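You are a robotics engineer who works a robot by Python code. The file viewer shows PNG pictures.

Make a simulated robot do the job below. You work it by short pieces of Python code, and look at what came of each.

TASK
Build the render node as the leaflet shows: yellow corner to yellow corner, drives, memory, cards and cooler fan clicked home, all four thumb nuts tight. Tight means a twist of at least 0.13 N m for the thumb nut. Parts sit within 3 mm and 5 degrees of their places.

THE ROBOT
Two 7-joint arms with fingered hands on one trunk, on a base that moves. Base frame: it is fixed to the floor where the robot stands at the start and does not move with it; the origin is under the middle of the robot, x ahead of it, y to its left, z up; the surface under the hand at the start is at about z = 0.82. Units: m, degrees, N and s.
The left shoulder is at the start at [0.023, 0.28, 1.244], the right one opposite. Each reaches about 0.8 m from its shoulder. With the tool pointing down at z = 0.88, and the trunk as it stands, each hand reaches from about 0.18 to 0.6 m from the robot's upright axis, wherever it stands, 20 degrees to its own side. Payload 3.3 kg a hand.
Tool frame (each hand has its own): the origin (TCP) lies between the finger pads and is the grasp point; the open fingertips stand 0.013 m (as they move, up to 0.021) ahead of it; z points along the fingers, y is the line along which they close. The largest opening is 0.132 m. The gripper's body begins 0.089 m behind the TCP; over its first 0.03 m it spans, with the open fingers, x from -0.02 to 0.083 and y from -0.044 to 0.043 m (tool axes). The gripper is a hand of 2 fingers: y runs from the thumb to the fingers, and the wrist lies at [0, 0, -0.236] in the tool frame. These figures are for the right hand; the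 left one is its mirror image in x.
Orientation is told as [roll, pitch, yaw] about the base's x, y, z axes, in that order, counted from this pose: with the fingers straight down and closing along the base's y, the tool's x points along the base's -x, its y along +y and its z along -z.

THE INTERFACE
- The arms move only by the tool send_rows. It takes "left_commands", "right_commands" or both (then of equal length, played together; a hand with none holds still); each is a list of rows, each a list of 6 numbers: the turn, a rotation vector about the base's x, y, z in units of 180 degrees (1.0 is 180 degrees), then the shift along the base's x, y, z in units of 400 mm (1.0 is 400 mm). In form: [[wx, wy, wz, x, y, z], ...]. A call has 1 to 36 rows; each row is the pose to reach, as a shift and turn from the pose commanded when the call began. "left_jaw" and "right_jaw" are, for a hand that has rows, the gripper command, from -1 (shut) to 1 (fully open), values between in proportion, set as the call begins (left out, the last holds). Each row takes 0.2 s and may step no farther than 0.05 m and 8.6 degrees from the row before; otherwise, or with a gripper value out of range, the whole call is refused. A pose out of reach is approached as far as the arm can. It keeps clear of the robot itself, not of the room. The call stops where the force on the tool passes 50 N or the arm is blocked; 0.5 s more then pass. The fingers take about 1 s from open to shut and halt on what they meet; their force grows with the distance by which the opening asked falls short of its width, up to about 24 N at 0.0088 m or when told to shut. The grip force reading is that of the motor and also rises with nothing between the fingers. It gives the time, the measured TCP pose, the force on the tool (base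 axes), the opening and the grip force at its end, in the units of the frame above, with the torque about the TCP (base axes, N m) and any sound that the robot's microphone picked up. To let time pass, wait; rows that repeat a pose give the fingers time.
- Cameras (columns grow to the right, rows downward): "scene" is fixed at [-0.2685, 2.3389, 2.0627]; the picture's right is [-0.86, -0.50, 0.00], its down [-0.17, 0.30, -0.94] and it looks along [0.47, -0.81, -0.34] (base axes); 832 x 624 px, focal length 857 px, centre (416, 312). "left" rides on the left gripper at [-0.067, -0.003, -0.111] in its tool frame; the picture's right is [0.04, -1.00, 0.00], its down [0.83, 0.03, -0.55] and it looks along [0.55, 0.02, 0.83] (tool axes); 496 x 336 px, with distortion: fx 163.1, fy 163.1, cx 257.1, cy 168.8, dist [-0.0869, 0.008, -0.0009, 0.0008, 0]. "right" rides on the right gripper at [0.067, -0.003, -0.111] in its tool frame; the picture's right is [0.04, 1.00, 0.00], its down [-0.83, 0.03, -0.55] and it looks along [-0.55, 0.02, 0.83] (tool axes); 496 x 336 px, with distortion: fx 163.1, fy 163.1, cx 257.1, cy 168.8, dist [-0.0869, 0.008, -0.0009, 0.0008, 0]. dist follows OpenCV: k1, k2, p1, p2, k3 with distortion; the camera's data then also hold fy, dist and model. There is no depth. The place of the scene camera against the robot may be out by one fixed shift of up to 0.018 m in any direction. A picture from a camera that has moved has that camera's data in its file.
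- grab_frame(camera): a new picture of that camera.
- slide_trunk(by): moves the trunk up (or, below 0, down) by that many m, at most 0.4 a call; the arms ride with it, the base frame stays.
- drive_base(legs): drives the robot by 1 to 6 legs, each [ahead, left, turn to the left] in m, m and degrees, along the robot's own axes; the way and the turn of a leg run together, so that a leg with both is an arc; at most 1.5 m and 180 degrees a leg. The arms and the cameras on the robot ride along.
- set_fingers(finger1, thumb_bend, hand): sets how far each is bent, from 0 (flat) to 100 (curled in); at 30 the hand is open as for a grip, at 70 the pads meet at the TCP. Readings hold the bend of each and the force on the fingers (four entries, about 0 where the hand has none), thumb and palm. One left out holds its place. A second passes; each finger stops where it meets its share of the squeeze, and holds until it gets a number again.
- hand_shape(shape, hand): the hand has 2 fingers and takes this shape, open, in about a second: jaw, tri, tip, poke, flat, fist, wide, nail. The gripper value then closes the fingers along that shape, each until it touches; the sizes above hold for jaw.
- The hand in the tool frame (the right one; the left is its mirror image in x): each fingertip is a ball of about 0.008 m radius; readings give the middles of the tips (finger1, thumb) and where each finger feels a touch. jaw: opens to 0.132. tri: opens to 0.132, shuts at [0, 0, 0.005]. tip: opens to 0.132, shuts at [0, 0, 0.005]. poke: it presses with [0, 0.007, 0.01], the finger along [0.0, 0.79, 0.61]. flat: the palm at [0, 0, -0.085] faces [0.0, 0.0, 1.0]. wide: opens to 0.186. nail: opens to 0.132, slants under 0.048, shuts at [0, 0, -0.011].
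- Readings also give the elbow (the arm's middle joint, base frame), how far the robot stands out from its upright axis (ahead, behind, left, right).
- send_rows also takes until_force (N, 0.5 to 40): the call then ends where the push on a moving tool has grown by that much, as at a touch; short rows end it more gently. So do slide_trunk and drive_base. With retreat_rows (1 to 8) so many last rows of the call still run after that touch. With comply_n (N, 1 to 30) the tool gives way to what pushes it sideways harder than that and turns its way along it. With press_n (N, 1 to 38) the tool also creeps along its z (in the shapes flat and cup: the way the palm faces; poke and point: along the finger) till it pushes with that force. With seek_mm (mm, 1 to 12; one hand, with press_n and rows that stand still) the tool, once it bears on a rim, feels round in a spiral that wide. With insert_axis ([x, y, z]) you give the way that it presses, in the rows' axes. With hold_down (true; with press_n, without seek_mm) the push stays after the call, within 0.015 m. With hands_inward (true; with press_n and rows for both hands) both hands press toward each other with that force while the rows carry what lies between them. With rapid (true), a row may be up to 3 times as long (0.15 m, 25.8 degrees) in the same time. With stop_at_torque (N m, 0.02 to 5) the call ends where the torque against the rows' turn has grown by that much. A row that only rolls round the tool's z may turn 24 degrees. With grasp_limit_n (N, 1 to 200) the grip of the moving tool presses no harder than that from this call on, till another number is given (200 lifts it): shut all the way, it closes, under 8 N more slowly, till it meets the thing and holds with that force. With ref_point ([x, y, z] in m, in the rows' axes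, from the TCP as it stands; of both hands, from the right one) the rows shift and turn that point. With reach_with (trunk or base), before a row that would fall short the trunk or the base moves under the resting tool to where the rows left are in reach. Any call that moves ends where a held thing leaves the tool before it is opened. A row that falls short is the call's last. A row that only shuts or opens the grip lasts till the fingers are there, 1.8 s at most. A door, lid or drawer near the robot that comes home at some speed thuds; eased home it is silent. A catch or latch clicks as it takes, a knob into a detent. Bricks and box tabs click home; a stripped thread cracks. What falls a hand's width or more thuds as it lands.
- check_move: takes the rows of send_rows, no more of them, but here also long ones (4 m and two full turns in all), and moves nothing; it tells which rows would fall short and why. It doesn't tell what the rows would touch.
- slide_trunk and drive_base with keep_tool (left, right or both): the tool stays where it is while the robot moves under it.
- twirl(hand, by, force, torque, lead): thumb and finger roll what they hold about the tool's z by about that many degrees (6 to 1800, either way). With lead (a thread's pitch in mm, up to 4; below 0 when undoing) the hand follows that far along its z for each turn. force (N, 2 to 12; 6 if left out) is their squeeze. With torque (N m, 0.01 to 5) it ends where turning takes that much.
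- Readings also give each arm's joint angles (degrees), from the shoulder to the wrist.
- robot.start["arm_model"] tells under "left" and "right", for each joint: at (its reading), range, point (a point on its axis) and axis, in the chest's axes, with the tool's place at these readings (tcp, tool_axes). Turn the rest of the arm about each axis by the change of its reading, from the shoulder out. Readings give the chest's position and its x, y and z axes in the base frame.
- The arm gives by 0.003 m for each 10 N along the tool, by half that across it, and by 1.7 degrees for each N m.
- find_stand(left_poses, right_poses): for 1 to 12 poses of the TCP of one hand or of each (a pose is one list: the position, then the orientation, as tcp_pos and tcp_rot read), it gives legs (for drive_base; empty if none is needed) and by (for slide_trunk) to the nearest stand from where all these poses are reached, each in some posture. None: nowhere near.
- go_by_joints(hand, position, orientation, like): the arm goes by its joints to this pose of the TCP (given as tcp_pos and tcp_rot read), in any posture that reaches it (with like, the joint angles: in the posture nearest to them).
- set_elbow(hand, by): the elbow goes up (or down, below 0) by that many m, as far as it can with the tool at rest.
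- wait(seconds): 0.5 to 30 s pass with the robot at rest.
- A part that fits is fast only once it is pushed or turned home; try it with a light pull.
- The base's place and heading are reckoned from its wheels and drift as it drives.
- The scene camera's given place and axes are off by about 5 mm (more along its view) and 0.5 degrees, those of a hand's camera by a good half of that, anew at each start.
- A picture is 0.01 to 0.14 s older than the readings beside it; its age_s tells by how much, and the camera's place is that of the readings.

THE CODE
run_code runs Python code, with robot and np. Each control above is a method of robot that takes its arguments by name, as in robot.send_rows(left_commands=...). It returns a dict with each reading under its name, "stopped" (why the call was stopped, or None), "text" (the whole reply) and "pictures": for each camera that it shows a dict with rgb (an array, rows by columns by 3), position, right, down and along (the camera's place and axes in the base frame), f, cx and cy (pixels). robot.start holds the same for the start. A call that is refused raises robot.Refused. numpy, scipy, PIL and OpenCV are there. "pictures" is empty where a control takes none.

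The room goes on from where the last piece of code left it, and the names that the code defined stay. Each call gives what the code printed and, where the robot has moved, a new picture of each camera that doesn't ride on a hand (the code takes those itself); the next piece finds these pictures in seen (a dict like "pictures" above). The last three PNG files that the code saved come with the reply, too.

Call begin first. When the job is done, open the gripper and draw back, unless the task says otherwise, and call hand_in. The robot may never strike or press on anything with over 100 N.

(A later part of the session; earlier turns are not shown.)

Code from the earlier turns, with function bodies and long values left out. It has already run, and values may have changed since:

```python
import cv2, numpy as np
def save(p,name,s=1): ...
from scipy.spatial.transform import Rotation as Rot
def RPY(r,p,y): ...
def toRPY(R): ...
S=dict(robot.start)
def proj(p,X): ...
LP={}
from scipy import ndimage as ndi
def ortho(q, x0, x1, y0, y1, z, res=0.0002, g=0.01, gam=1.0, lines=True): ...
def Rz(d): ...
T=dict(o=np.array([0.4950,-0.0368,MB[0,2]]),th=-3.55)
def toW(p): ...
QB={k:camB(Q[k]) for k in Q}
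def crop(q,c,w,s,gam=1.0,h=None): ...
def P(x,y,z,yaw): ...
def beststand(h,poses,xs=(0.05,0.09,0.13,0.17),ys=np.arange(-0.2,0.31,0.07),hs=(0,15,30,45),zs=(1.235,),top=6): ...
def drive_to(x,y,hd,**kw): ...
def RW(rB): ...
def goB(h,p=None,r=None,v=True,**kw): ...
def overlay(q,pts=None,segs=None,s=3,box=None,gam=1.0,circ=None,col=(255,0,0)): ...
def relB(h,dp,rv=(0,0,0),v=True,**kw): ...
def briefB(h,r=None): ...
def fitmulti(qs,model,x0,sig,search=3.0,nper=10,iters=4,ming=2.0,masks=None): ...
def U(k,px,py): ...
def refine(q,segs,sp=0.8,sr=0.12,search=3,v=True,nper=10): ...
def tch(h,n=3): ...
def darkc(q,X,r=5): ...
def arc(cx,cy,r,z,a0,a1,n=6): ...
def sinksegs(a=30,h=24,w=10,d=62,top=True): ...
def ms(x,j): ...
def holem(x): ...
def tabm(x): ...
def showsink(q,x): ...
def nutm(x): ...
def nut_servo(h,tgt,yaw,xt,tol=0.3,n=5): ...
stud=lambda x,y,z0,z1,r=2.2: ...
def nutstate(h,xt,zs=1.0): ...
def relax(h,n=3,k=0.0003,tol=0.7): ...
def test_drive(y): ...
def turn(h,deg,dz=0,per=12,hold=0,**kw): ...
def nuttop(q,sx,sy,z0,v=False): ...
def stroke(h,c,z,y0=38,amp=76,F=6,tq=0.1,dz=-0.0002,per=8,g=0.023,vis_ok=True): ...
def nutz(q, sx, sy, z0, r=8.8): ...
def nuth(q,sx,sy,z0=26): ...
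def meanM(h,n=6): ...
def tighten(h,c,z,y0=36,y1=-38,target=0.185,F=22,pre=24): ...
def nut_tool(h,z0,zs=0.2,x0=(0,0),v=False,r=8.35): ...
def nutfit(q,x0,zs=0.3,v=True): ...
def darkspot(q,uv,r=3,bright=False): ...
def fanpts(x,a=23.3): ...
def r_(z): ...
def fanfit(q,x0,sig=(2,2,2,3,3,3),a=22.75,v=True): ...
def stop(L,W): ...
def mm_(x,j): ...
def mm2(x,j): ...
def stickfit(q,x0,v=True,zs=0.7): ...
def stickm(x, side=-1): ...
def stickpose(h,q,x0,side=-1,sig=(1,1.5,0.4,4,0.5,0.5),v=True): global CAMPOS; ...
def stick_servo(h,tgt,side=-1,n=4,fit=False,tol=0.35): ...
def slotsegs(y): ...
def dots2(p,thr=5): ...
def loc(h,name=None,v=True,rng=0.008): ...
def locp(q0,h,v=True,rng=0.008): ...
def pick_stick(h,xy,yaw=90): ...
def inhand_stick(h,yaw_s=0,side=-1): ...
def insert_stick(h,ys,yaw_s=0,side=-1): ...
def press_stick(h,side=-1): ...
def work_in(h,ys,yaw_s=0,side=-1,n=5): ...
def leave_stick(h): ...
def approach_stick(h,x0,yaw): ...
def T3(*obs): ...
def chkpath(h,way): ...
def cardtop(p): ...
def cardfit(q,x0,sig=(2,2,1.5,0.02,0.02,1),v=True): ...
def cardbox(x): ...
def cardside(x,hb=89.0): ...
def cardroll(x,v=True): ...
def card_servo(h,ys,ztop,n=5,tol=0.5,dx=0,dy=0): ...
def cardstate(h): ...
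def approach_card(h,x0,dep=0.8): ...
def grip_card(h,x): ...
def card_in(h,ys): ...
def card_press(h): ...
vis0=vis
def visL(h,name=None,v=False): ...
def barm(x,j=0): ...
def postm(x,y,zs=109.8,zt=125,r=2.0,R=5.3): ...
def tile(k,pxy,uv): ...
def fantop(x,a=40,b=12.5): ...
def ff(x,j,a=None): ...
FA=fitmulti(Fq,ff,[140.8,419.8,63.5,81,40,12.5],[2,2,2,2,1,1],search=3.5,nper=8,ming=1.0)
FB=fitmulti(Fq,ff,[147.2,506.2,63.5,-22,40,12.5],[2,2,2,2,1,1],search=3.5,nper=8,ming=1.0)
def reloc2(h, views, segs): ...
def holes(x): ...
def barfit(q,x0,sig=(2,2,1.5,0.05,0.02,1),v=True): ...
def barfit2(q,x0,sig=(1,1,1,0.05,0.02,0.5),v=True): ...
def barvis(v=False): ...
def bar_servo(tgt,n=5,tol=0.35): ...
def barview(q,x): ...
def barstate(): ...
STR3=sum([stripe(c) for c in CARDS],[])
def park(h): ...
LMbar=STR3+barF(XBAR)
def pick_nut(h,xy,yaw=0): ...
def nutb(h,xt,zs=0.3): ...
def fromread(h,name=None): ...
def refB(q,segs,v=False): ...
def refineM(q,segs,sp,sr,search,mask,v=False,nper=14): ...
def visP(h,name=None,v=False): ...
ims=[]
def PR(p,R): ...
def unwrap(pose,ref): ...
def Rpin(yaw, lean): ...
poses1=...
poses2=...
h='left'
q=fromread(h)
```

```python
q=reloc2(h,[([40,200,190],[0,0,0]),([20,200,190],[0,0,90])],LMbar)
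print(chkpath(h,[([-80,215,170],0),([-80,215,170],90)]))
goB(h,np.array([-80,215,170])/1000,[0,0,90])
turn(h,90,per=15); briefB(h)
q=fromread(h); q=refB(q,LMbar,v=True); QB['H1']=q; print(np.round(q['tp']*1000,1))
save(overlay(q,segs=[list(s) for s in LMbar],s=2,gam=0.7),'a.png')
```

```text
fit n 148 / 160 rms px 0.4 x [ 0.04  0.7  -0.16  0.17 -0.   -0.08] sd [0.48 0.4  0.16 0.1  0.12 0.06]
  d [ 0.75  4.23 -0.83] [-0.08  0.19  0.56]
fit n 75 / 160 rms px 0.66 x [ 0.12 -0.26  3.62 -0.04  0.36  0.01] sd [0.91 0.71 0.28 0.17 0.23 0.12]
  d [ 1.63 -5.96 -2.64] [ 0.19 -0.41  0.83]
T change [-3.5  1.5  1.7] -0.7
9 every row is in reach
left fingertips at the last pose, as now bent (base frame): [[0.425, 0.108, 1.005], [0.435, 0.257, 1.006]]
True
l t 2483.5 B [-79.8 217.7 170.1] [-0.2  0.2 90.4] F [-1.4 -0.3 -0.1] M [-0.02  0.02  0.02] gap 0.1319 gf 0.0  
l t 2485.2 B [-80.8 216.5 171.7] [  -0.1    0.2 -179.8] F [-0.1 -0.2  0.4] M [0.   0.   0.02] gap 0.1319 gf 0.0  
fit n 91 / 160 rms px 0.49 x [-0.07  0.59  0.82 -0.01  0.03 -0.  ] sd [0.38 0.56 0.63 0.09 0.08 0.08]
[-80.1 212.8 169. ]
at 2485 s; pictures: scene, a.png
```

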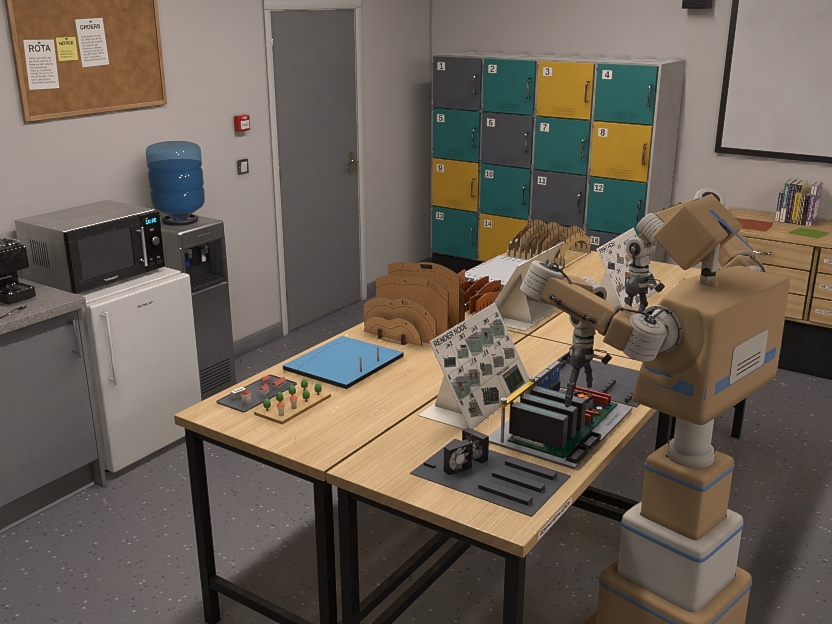

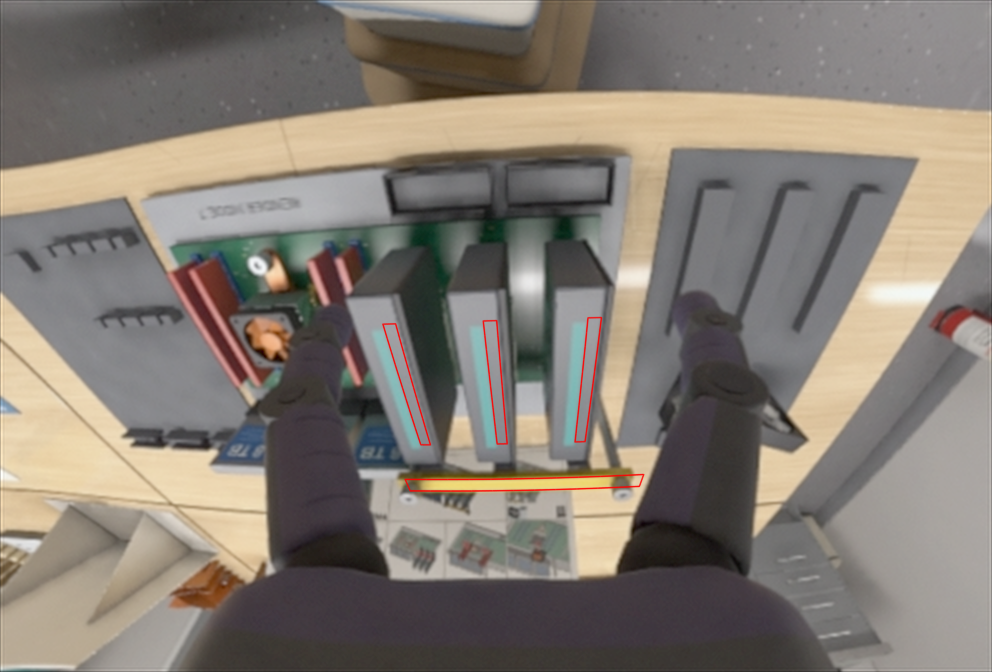

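```python
def coarse(q,segs,rx=8,ry=10,st=1.0,mask=None):
    im=ndi.gaussian_filter(q['rgb'].astype(float),(0.8,0.8,0)); gy,gx=np.gradient(im,axis=(0,1))
    A=np.array([s[0] for s in segs],float); B=np.array([s[1] for s in segs],float)
    Pn=[];Dn=[]
    for a,b in zip(A,B):
        n=max(3,int(np.linalg.norm(b-a)/0.008)); ts=(np.arange(n)+0.5)/n
        Pn+=list(a+(b-a)*ts[:,None]); Dn+=[(b-a)/np.linalg.norm(b-a)]*n
    Pn=np.array(Pn);Dn=np.array(Dn); out=[]
    for dx in np.arange(-rx,rx+.1,st):
        for dy in np.arange(-ry,ry+.1,st):
            X=Pn-np.array([dx,dy,0])/1000; uv=proj(q,X); t=proj(q,X+Dn*1e-4)-uv; t/=np.linalg.norm(t,axis=1,keepdims=True)
            g=np.stack([ndi.map_coordinates(gx[...,c],[uv[:,1],uv[:,0]],order=1)*-t[:,1]+ndi.map_coordinates(gy[...,c],[uv[:,1],uv[:,0]],order=1)*t[:,0] for c in range(3)],1)
            out.append((np.sqrt(np.linalg.norm(g,axis=1)).sum(),dx,dy))
    out.sort(reverse=True); print('  coarse',np.round(out[:3],1).tolist())
    q2=dict(q); q2['position']=q['position']+np.array([out[0][1],out[0][2],0])/1000; return q2
def reloc3(h,views,segs):
    ds=[]
    for p_,r_ in views:
        if p_ is not None: goB(h,np.array(p_)/1000,r_,v=False,step=0.03)
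        q0=fromread(h); q=coarse(q0,segs); q=refine(q,segs,sp=2,sr=0.3,search=3,v=False); q=refine(q,segs,sp=1,sr=0.2,search=2)
        dR=Rot.from_matrix(q['tR']@q0['tR'].T).as_rotvec(degrees=True); print('  d',np.round((q['tp']-q0['tp'])*1000,2),np.round(dR,2)); ds.append((q['tp'],q0['tp'],dR))
    dth=np.mean([d[2][2] for d in ds]); th=T['th']-dth; o=np.mean([toW(d[1])-Rz(th)@d[0] for d in ds],0)
    print('T change',np.round((o-T['o'])*1000,1),round(-dth,2)); T['o']=o; T['th']=th
    return q
q=reloc3(h,[(None,None),([-60,260,160],[0,0,180]),([-80,170,160],[0,0,180])],LMbar); QB['H2']=q
save(overlay(q,segs=[list(s) for s in LMbar],s=2,gam=0.7),'a.png')
q=vis0(h,'H3',v=True); print(q['n'],np.round(q['tp']*1000,1),np.round(QB['H2']['tp']*1000,1)); briefB(h)
```

```text
coarse [[774.2, 4.0, -10.0], [770.6, 5.0, -10.0], [766.9, 3.0, -10.0]]
fit n 115 / 160 rms px 0.45 x [-0.12 -0.72 -0.03 -0.11  0.01 -0.06] sd [0.47 0.63 0.46 0.14 0.1  0.11]
  d [ -2.5  -12.3    1.31] [ 0.08 -0.68  0.04]
  coarse [[738.5, 3.0, -10.0], [737.6, 4.0, -10.0], [730.7, 2.0, -10.0]]
fit n 100 / 160 rms px 0.54 x [ 0.41 -0.19  0.52 -0.07 -0.1   0.  ] sd [0.48 0.49 0.47 0.12 0.12 0.1 ]
  d [  3.8  -10.09  -4.41] [-0.5  -1.35 -1.16]
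  coarse [[712.9, 3.0, -4.0], [710.9, 4.0, -4.0], [708.3, 2.0, -4.0]]
fit n 91 / 160 rms px 0.52 x [-0.21 -0.06  0.21 -0.03  0.05 -0.  ] sd [0.58 0.58 0.5  0.12 0.13 0.12]
  d [ 2.8  -4.76 -0.71] [ 0.13 -0.3   0.31]
T change [0.3 9.4 1.3] 0.27
pnp n 2 / 17 rms 0.51 dC mm [-0.07 -2.07 -0.97] drot [-0.02  0.06 -0.03]
-2 [-82.8 160.3 158. ] [-81.1 164.5 158.6]
l t 2488.0 B [-80.8 160.1 158.6] [ -0.3   0.1 179.7] F [0.6 0.8 0.4] M [ 0.02  0.03 -0.02] gap 0.1319 gf 0.1
at 2488 s; pictures: scene, a.png
```

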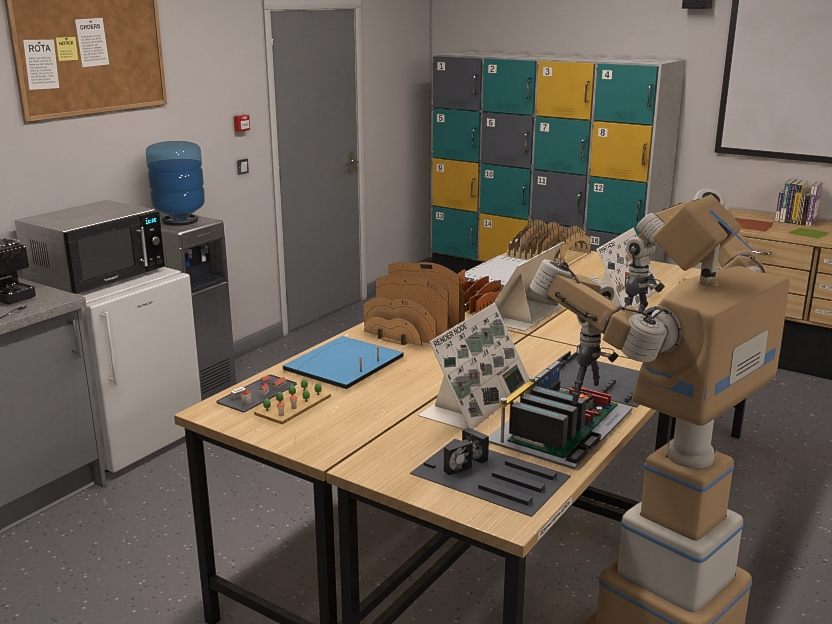

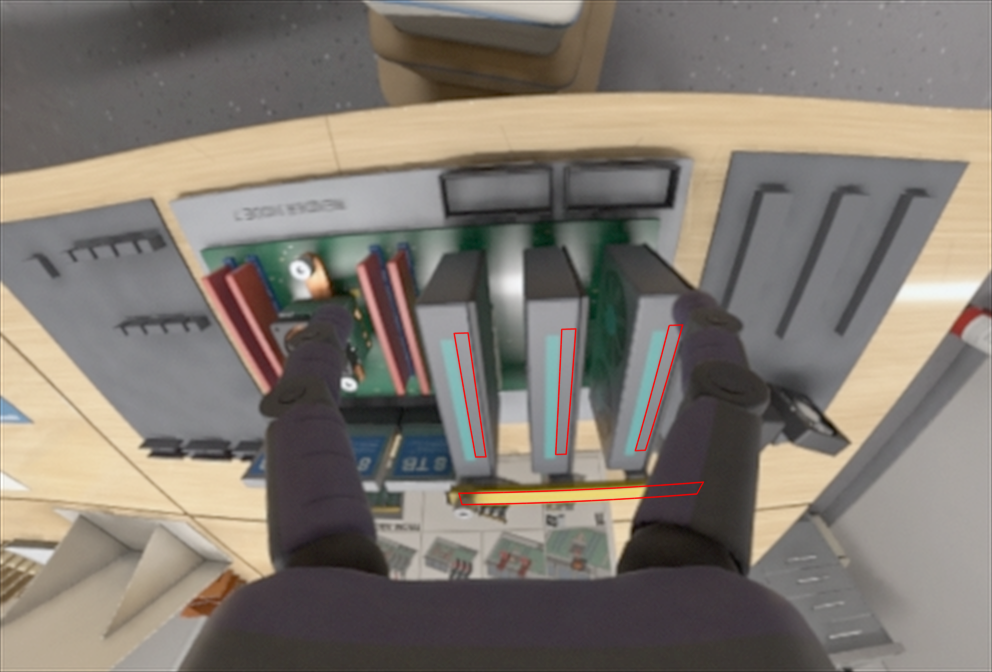

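```python
def colq(q):
    a=q['rgb'].astype(float); teal=np.clip(np.minimum(a[...,1],a[...,2]+10)-a[...,0],0,60)*4*(a[...,2]>0.8*a[...,1]); 
    teal=np.clip((a[...,1]+a[...,2])/2-a[...,0],0,63)*4
    yel=np.clip((a[...,0]+a[...,1])/2-a[...,2]-50,0,80)*3
    q2=dict(q); q2['rgb']=np.stack([yel,teal,teal],-1).astype(np.uint8); return q2
def locC(q0,segs=None,rx=8,ry=20,v=True):
    segs=segs or STR3
    qc=colq(q0); q=coarse(qc,segs,rx=rx,ry=ry,st=1.5); q=refine(q,segs,sp=2,sr=0.25,search=3,v=False); q['rgb']=q0['rgb']
    q=refine(q,segs,sp=1,sr=0.15,search=1.5,v=v); return q
q0=fromread(h); q=locC(q0); print(np.round((q['tp']-q0['tp'])*1000,2),np.round(Rot.from_matrix(q['tR']@q0['tR'].T).as_rotvec(degrees=True),2))
save(overlay(q,segs=[list(s) for s in LMbar],s=2,gam=0.7),'a.png'); save(overlay(colq(q0),s=2),'b.png')
```

```text
coarse [[957.9, -2.0, 14.5], [948.7, -0.5, 14.5], [945.7, -3.5, 14.5]]
fit n 120 / 120 rms px 0.15 x [ 0.06  0.11  0.05  0.01 -0.02 -0.05] sd [0.41 0.31 0.27 0.08 0.1  0.06]
[-2.52 14.22  0.92] [-0.15 -0.05  0.22]
at 2488 s; pictures: a.png, b.png
```

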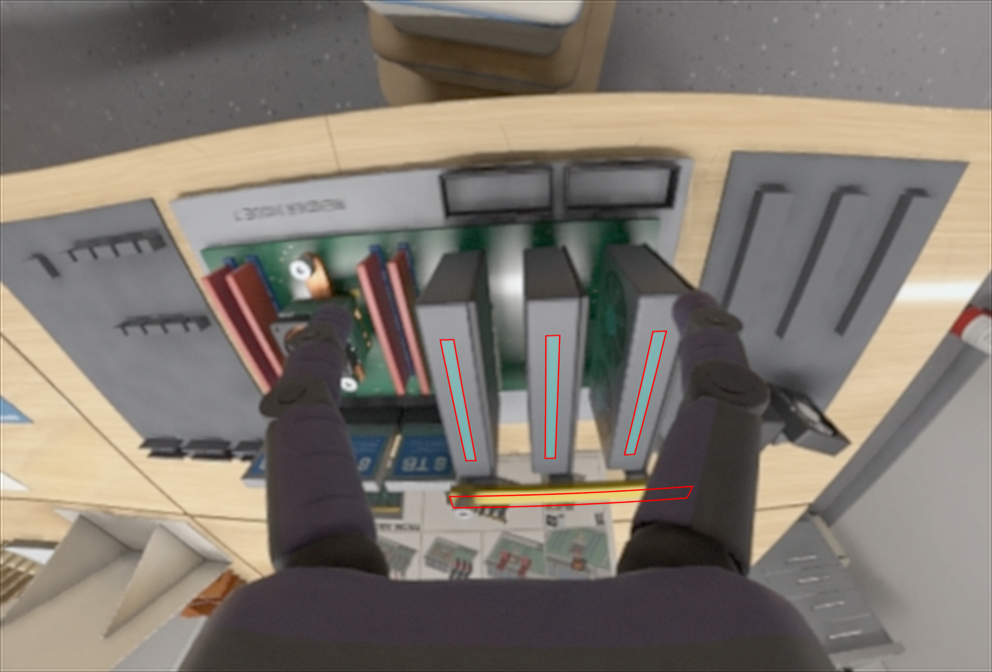

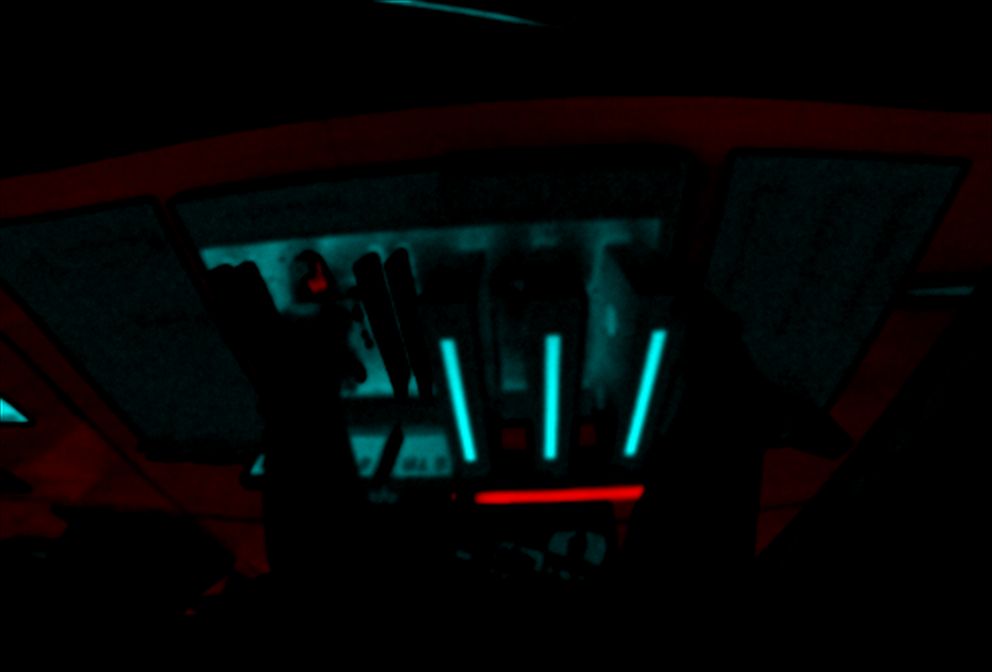

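```python
def setT(pairs):
    dth=np.mean([Rot.from_matrix(q['tR']@q0['tR'].T).as_rotvec(degrees=True)[2] for q,q0 in pairs]); th=T['th']-dth
    o=np.mean([toW(q0['tp'])-Rz(th)@q['tp'] for q,q0 in pairs],0); print('T change',np.round((o-T['o'])*1000,1),round(-dth,2)); T['o']=o; T['th']=th
setT([(q,q0)]); briefB(h)
q=vis0(h,'H3',v=True); print(q['n'],np.round(q['tp']*1000,1))
pairs=[]
for nm,p_ in [('H4',[-70,167,135]),('H5',[-70,259,135]),('H6',[-105,213,135])]:
    goB(h,np.array(p_)/1000,[0,0,180]); q0=fromread(h); q=locC(q0,rx=3,ry=3); QB[nm]=q; pairs.append((q,q0)); print('   d',np.round((q['tp']-q0['tp'])*1000,2),np.round(Rot.from_matrix(q['tR']@q0['tR'].T).as_rotvec(degrees=True),2))
    qd=vis0(h,v=True); print('   dots',qd['n'],np.round((qd['tp']-q0['tp'])*1000,2))
save(overlay(QB['H6'],segs=[list(s) for s in LMbar],s=2,gam=0.7),'a.png')
save(np.vstack([ortho(QB[k],-0.135,-0.055,0.09,0.31,0.0,res=0.00022,gam=0.6) for k in ['H4','H5','H6']]),'b.png')
```

```text
T change [  0.8 -14.6  -0.9] -0.22
l t 2488.0 B [-83.3 174.3 159.6] [ -0.3   0.1 179.9] F [0.6 0.9 0.4] M [ 0.02  0.03 -0.02] gap 0.1319 gf 0.1  
pnp n 6 / 15 rms 0.155 dC mm [ 0.8   0.59 -0.04] drot [-0.04 -0.01  0.06]
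6 [-84.4 175.1 158.9]
l t 2488.8 B [-71.8 169.4 133.9] [  0.5  -0.1 179.8] F [ 0.2 -1.4  0.1] M [-0.02 -0.01  0.03] gap 0.1319 gf 0.0  
  coarse [[869.7, 0.0, 0.0], [866.1, -1.5, 0.0], [858.5, 1.5, 0.0]]
fit n 101 / 120 rms px 0.21 x [-0.07  0.48  0.05  0.12  0.01 -0.03] sd [0.35 0.29 0.29 0.09 0.1  0.07]
   d [ 0.19 -0.07 -0.24] [0.01 0.06 0.06]
pnp n 7 / 26 rms 0.191 dC mm [ 1.26  0.75 -0.32] drot [-0.07  0.    0.13]
   dots -7 [0. 0. 0.]
l t 2489.7 B [-68.1 256.3 136. ] [ -0.1   0.1 180. ] F [-0.4  0.2 -0.8] M [0.   0.   0.05] gap 0.1319 gf 0.1  
  coarse [[674.1, -1.5, 0.0], [672.6, 0.0, 0.0], [654.6, -3.0, 0.0]]
fit n 99 / 120 rms px 0.26 x [ 0.8  -0.03 -0.    0.02 -0.25 -0.09] sd [0.51 0.3  0.37 0.09 0.14 0.06]
   d [-1.73  0.61  0.66] [-0.36 -0.11 -0.17]
pnp n 2 / 18 rms 0.12 dC mm [-1.04 -0.28  0.  ] drot [ 0.  0. -0.]
   dots -2 [0. 0. 0.]
l t 2490.7 B [-104.3  216.3  133.7] [  -0.4    0.1 -179.9] F [ 0.  -0.3  0. ] M [-0.    0.03 -0.03] gap 0.1319 gf 0.0  
  coarse [[955.3, -1.5, 0.0], [955.0, 0.0, 0.0], [940.8, 1.5, 0.0]]
fit n 120 / 120 rms px 0.13 x [ 0.19  0.41 -0.05  0.12 -0.07 -0.05] sd [0.41 0.26 0.3  0.07 0.1  0.06]
   d [-0.17 -0.17 -0.55] [-0.07  0.02  0.01]
pnp n 3 / 7 rms 0.2 dC mm [ 0.88  0.85 -0.09] drot [ 0.01  0.01 -0.  ]
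   dots -3 [0. 0. 0.]
at 2491 s; pictures: scene, a.png, b.png
```

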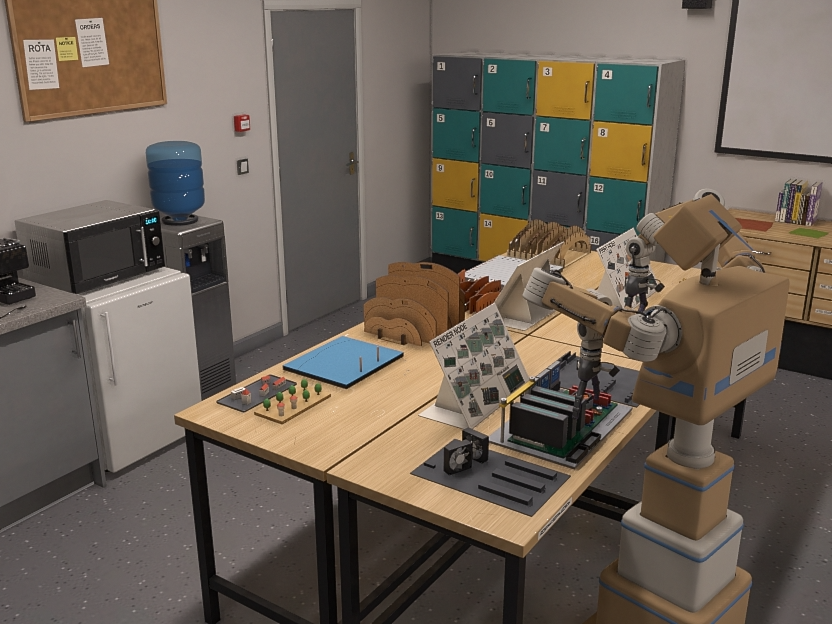

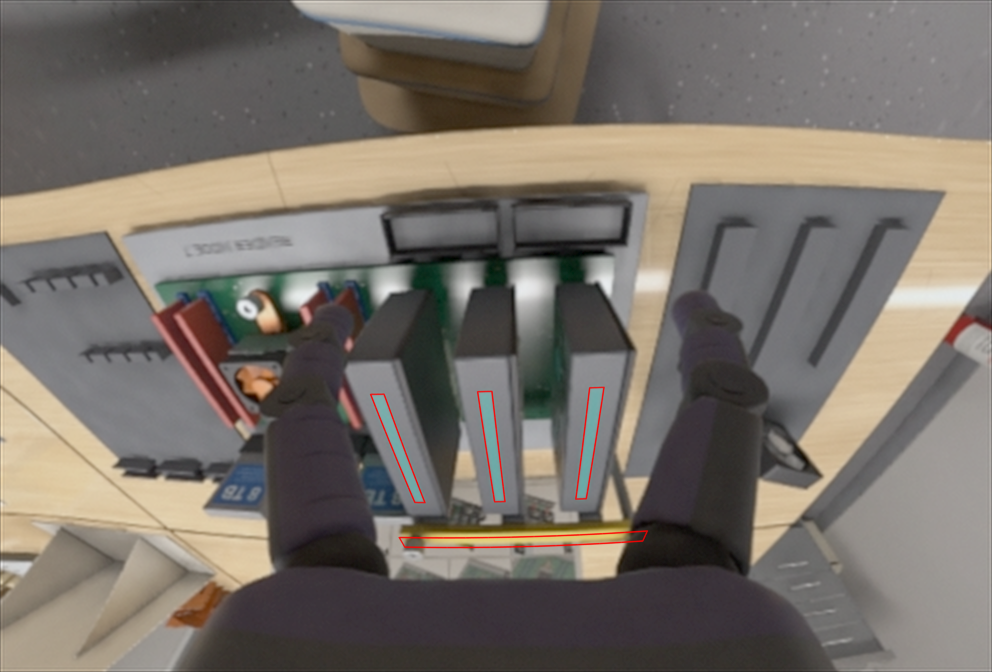

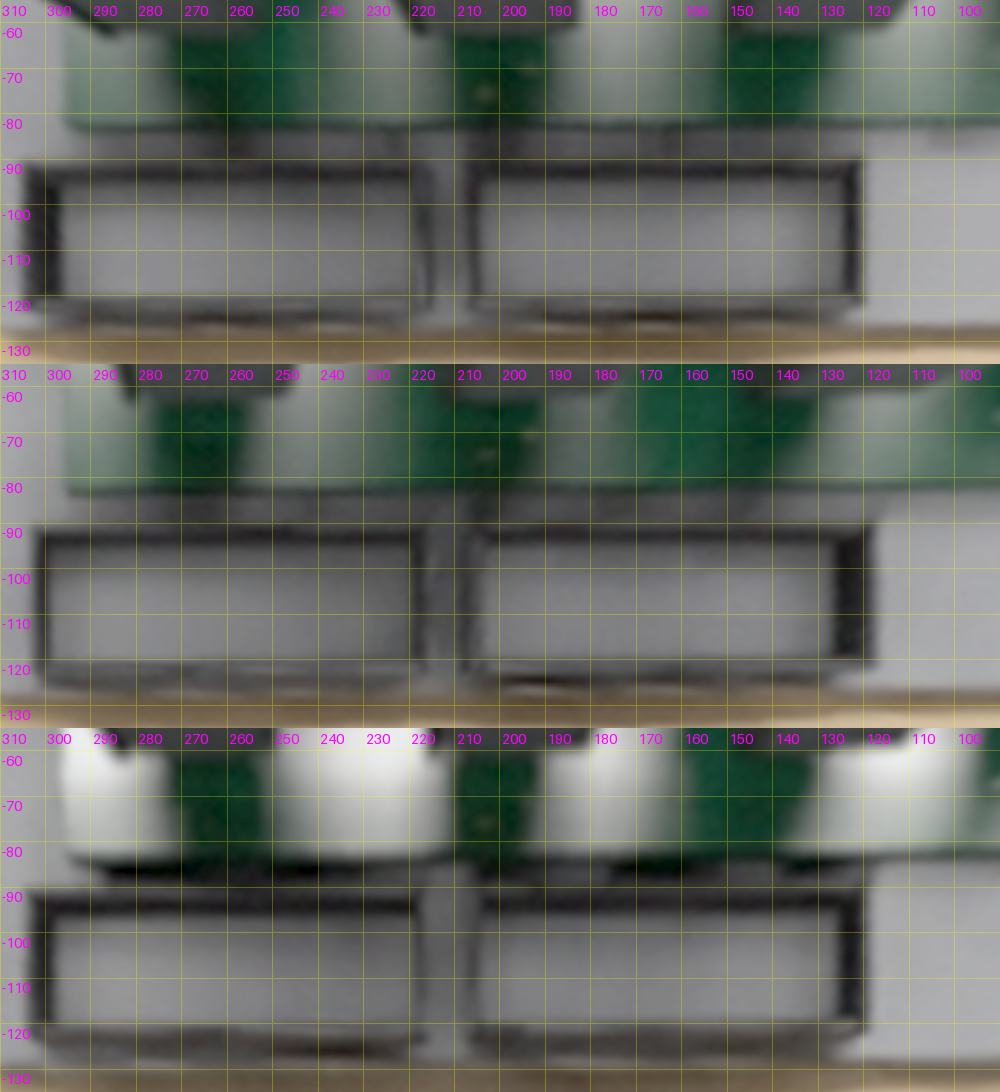

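```python
setT(pairs)
for nm,p_ in [('H7',[-108,213,60]),('H8',[-108,165,60]),('H9',[-108,259,60])]:
    goB(h,np.array(p_)/1000,[0,0,180],step=0.015,until_force=4); assert not S['stopped']
    q0=fromread(h); QB[nm]=q0
save(overlay(QB['H7'],segs=[list(s) for s in LMbar],s=2,gam=0.7),'a.png')
save(np.vstack([crop(QB[k],(250,105),240,5,gam=0.6,h=70) for k in ['H7','H8','H9']]),'b.png')
save(np.vstack([ortho(QB[k],-0.135,-0.055,0.09,0.31,0.0,res=0.00022,gam=0.6) for k in ['H7','H8','H9']]),'c.png')
```

```text
T change [ 0.7 -0.1  0. ] 0.03
l t 2494.0 B [-109.4  208.6   59.6] [   0.1   -0.2 -180. ] F [0.8 0.2 0.6] M [ 0.01 -0.01 -0.02] gap 0.1319 gf 0.3  
l t 2496.4 B [-108.3  164.5   59.9] [   0.1   -0.2 -180. ] F [-0.5  0.3  0.4] M [0.02 0.01 0.03] gap 0.1319 gf 0.0  
l t 2500.7 B [-107.4  262.5   62.3] [  0.    0.2 179.9] F [-0.5  1.3 -0.6] M [-0.04  0.01 -0.01] gap 0.1319 gf 0.0
at 2501 s; pictures: scene, a.png, b.png, c.png
```

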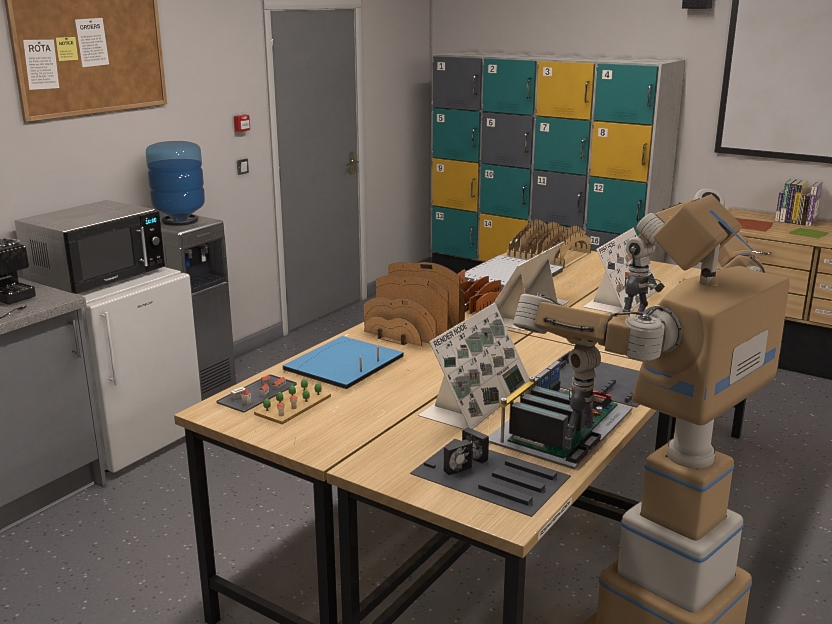

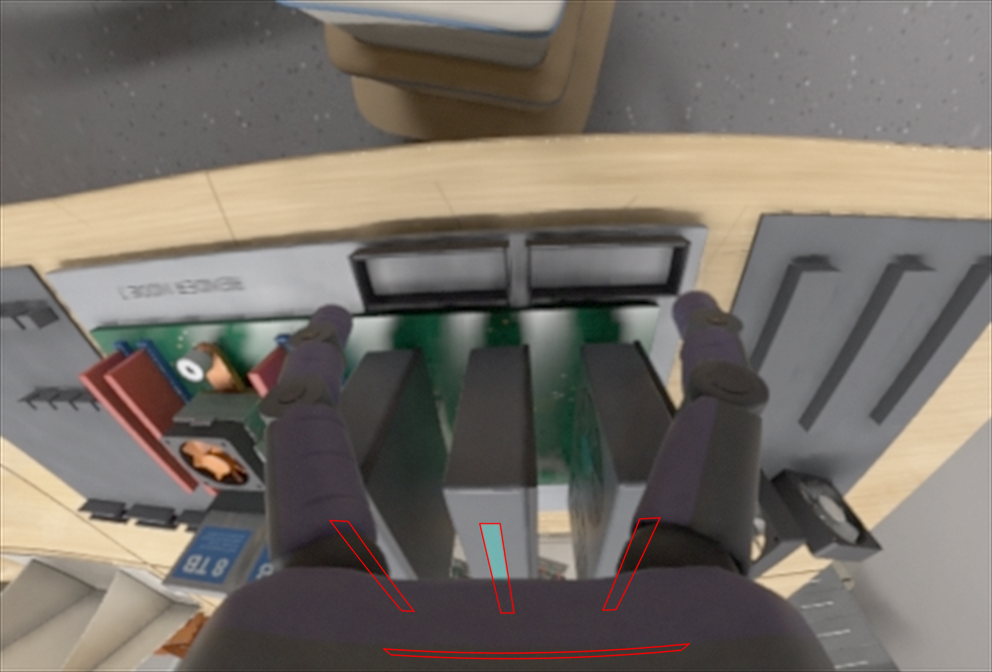

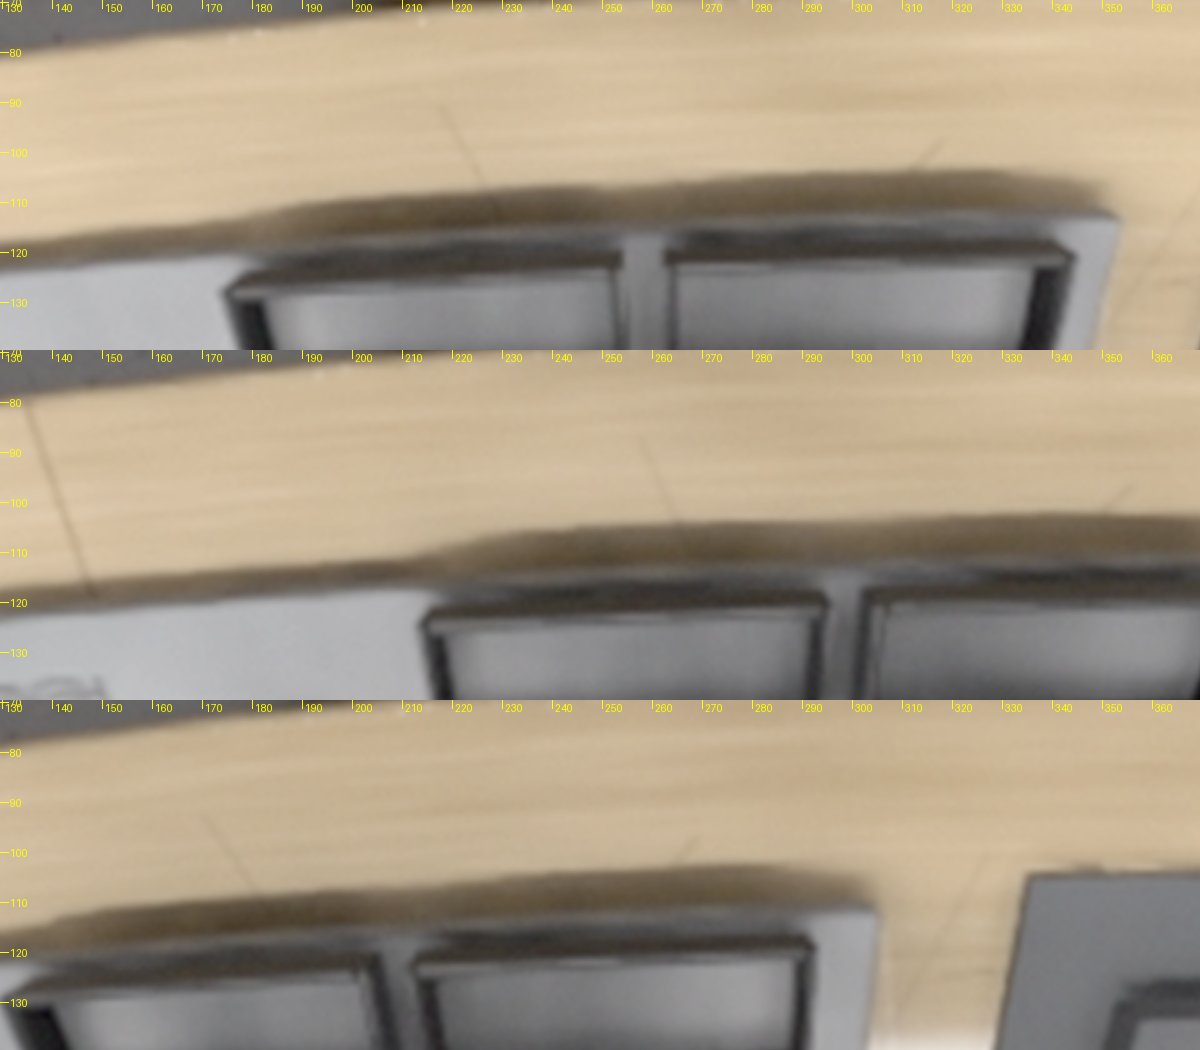

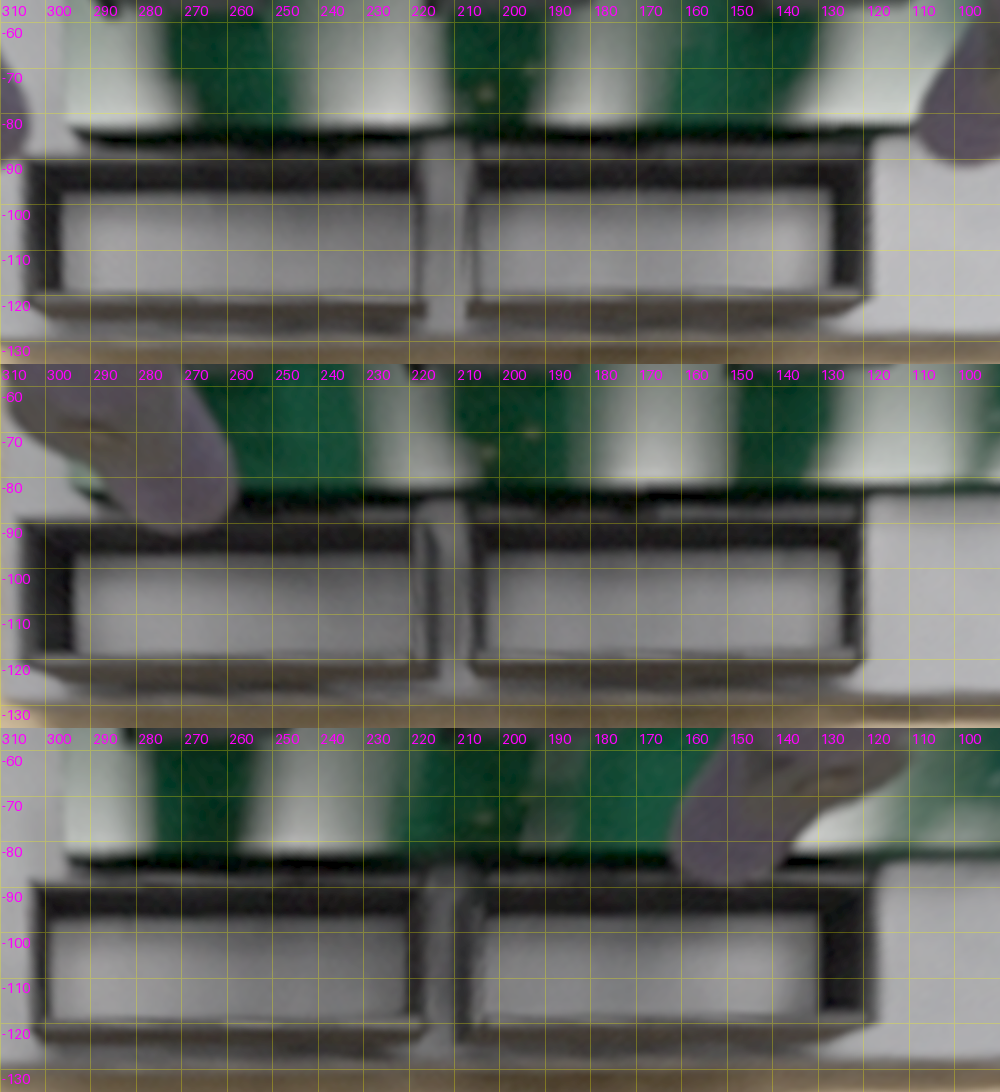

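```python
def holdsegs(x,cam,which=(0,1),sides='all'):
    # x: xc,y1,y2,a(half len),b(half width),zf,zt,w ; visible edges from camera position cam (mm)
    xc,y1,y2,a,b,zf,zt,w=x[:8]; S_=[]
    def sg(A,B): S_.append((np.array(A)/1000,np.array(B)/1000))
    for i in which:
        yc=(y1,y2)[i]
        sg([xc+b,yc-a+6,zf],[xc+b,yc+a-6,zf])                    # rear floor edge
        sg([xc-b-w,yc-a+6,zt],[xc-b-w,yc+a-6,zt])                # front outer top edge
        for s in (-1,1):
            ye=yc+s*a
            if (ye-cam[1])*s>25:
                sg([xc-b+6,ye,zf],[xc+b-3,ye,zf])                # floor edge of end wall facing the camera
                if (i,s) in ((0,-1),(1,1)): sg([xc-b+2,ye+s*w,zt],[xc+b-2,ye+s*w,zt])
    return S_
H0=np.array([-106,163.9,259.2,41.25,13.8,-8.5,2.5,2.0])
```

```text
at 2501 s; pictures: none, as the robot has not moved
```

```python
def holdwire(x):
    xc,y1,y2,a,b,zf,zt,w=x[:8]; L=[]
    for yc in (y1,y2):
        for (aa,bb,z) in ((a,b,zf),(a,b,zt),(a+w,b+w,zt)):
            L.append(np.array([[xc-bb,yc-aa,z],[xc+bb,yc-aa,z],[xc+bb,yc+aa,z],[xc-bb,yc+aa,z],[xc-bb,yc-aa,z]])/1000)
    return L
qs=[QB[k] for k in ['H7','H8','H9']]
def mH(x,j):
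    d=np.r_[x[8+2*j:10+2*j],0]/1000
    return [(A+d,B+d) for A,B in holdsegs(x,qs[j]['position']*1000)]
xh=fitmulti(qs,mH,np.r_[H0,np.zeros(6)],[1,1,1,0.7,0.5,1,1.5,0.3]+[0.5]*6,search=1.5)
ims=[]
for j,q in enumerate(qs):
    d=np.r_[xh[8+2*j:10+2*j],0]/1000; c=proj(q,np.array([-106,211,0])/1000)[0]
    ims.append(overlay(q,segs=[l+d for l in holdwire(xh)],s=6,box=(int(c[0])-100,110,200,55),gam=0.6))
save(np.vstack(ims),'a.png')
save(ortho(QB['H8'],-0.21,-0.05,-0.1,0.42,-0.0085,res=0.00042,g=0.02,gam=0.8),'b.png')
```

```text
fit n [74, 84, 84] rms px 0.26 x [-106.35  163.65  259.46   41.07   13.66   -9.5     4.4     2.03   -0.43    0.09    0.25   -0.04    0.02   -0.05] sd [0.45 0.37 0.34 0.21 0.15 0.86 0.81 0.16 0.34 0.28 0.33 0.35 0.33 0.37]
at 2501 s; pictures: a.png, b.png
```

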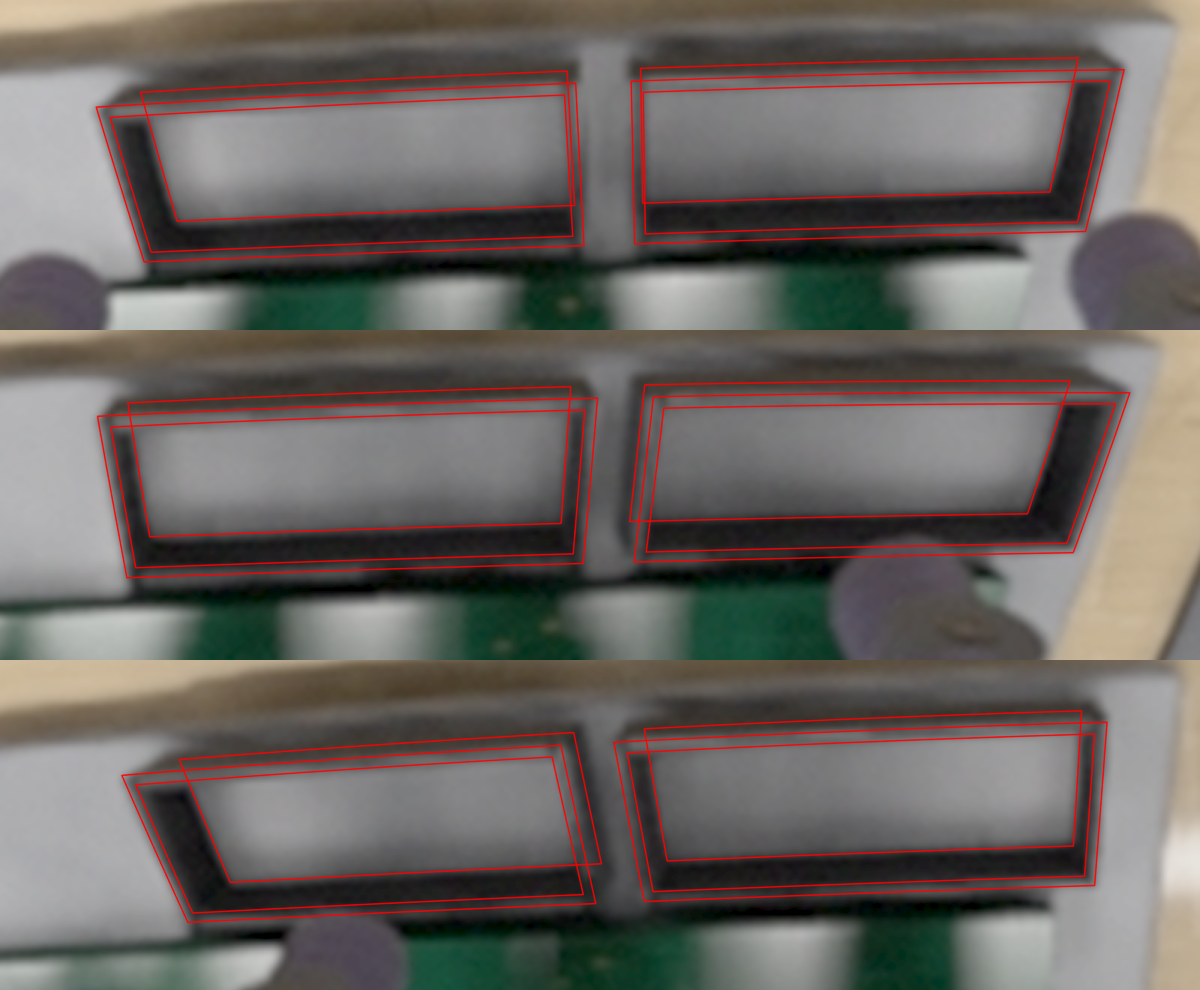

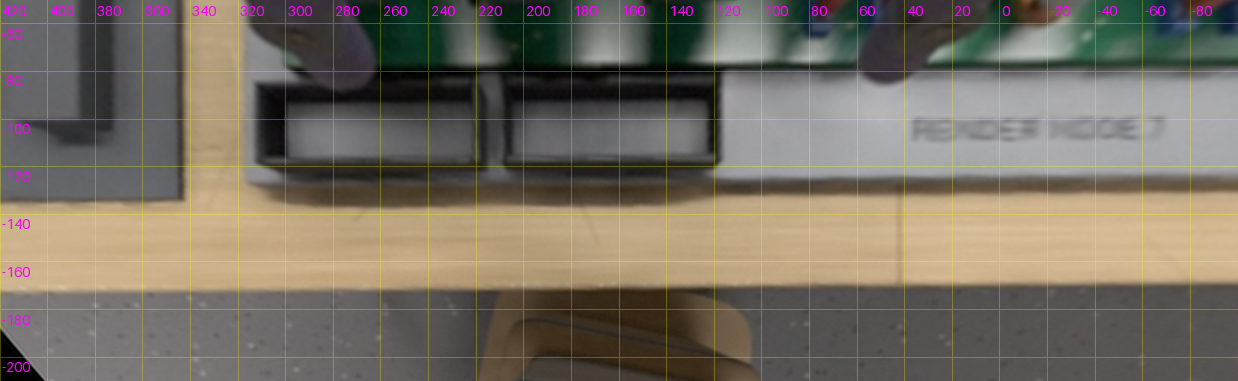

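```python
HX=xh[:8].copy()
qsc=[]
for j,q in enumerate(qs):
    q2=dict(q); q2['position']=q['position']-np.r_[xh[8+2*j:10+2*j],0]/1000; qsc.append(q2)
def snapseg(qs_,A,B,search=2.5,zs=1.5):
    A=np.array(A,float);B=np.array(B,float); d=(B-A)/np.linalg.norm(B-A); n=np.array([-d[1],d[0],0])
    f=lambda x,j=0:[((A+n*x[0]+[0,0,x[2]])/1000,(B+n*x[1]+[0,0,x[2]])/1000)]
    x=fitmulti(qs_,f,[0,0,0],[2,2,zs],search=search,nper=20); return f(x)[0]
LMH0=[snapseg(qsc[:2],[-84,-60,-2],[-84,25,-2],zs=0.1),
      snapseg(qsc[:2],[-124.5,-60,-9.5],[-125,100,-9.5],zs=0.1,search=1.5),
      snapseg(qsc,[-172,260,-19],[-172.5,380,-19],zs=0.1),
      snapseg(qsc[:2],[-169.5,-40,-19],[-170,80,-19],zs=0.1),
      snapseg(qsc,[-132,352,-15],[-132,420,-15],zs=0.1),
      snapseg(qsc,[-128,350,-15],[-70,350,-15],zs=1)]
LMH=LMH0+holdsegs(HX,[-175,167,171],which=(1,))
a_,b_,w_=HX[3],HX[4],HX[7]
LMH1=[(np.array([HX[0]-b_+2,HX[1]-a_-w_,HX[6]])/1000,np.array([HX[0]+b_-2,HX[1]-a_-w_,HX[6]])/1000)]
save(overlay(qsc[1],segs=[list(s) for s in LMH+LMH1],s=2.5,gam=0.7,box=(0,40,496,200)),'a.png')
goB(h,np.array([-110,259,170])/1000,[0,0,180],step=0.02)
print(chkpath(h,[([-20,400,170],0),([148,505,150],-23),([148,505,60],-23)]))
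```

```text
fit n [17, 17] rms px 0.12 x [-1.42 -0.61  0.  ] sd [0.18 0.17 0.1 ]
fit n [20, 20] rms px 0.25 x [-0.76 -0.06 -0.  ] sd [0.16 0.14 0.1 ]
fit n [20, 20, 20] rms px 0.35 x [-0.04 -0.2  -0.  ] sd [0.1 0.1 0.1]
fit n [20, 20] rms px 0.4 x [ 0.14  0.04 -0.  ] sd [0.15 0.14 0.1 ]
fit n [20, 20, 20] rms px 0.26 x [ 1.61  2.04 -0.  ] sd [0.11 0.11 0.1 ]
fit n [20, 20, 20] rms px 0.13 x [ 5.27  5.54 -6.52] sd [0.23 0.24 0.29]
l t 2502.4 B [-109.3  256.9  169.2] [  0.    0.2 179.9] F [-0.2 -0.1  0.3] M [ 0.02 -0.02  0.01] gap 0.1319 gf 0.1  
10 every row is in reach
left fingertips at the last pose, as now bent (base frame): [[0.647, 0.382, 0.895], [0.715, 0.515, 0.896]]
True
at 2502 s; pictures: scene, a.png
```

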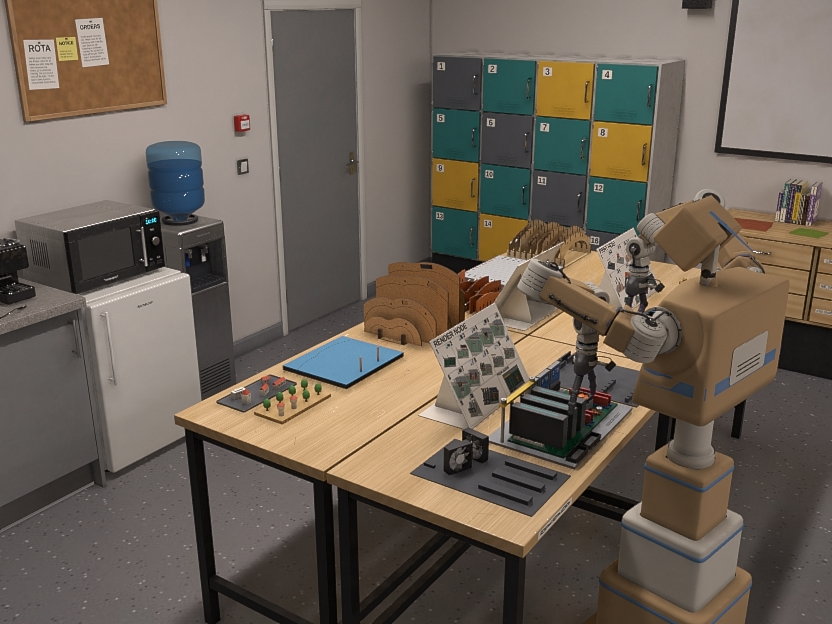

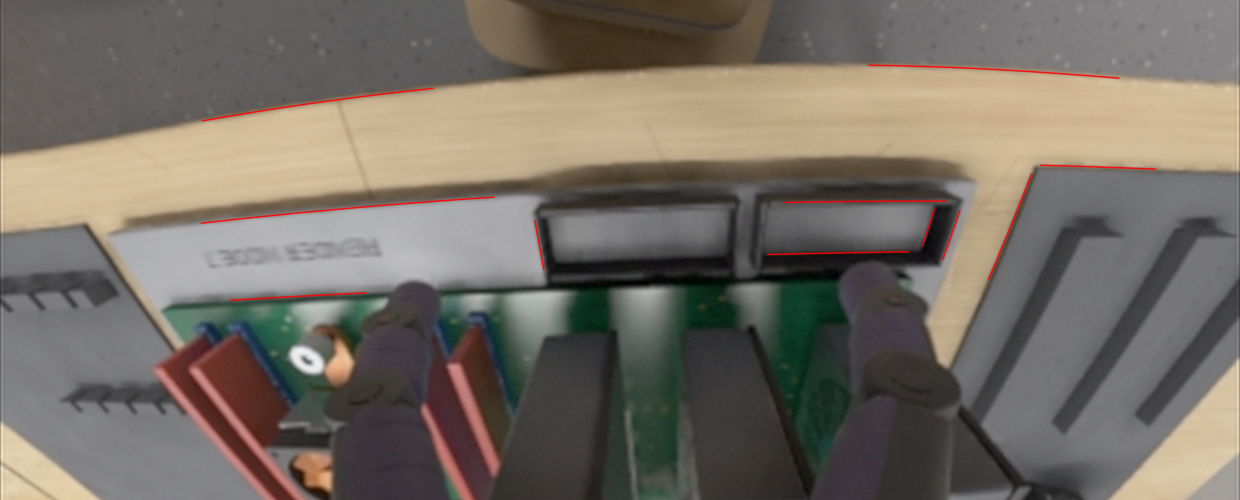

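```python
print(list(LP.keys()))
ks=list(LP.keys()); ims=[cv2.resize(LP[k]['rgb'],(372,252),interpolation=cv2.INTER_AREA) for k in ks]
while len(ims)%4: ims.append(np.zeros_like(ims[0]))
save(np.vstack([np.hstack(ims[i:i+4]) for i in range(0,len(ims),4)]),'a.png')
```

```text
[(0.09, 0.085), (0.22, 0.085), (0.06, 0.21), (0.2, 0.21), (0.22, 0.135), (0.31, 0.135), (0.13, 0.205)]
at 2502 s; pictures: a.png
```

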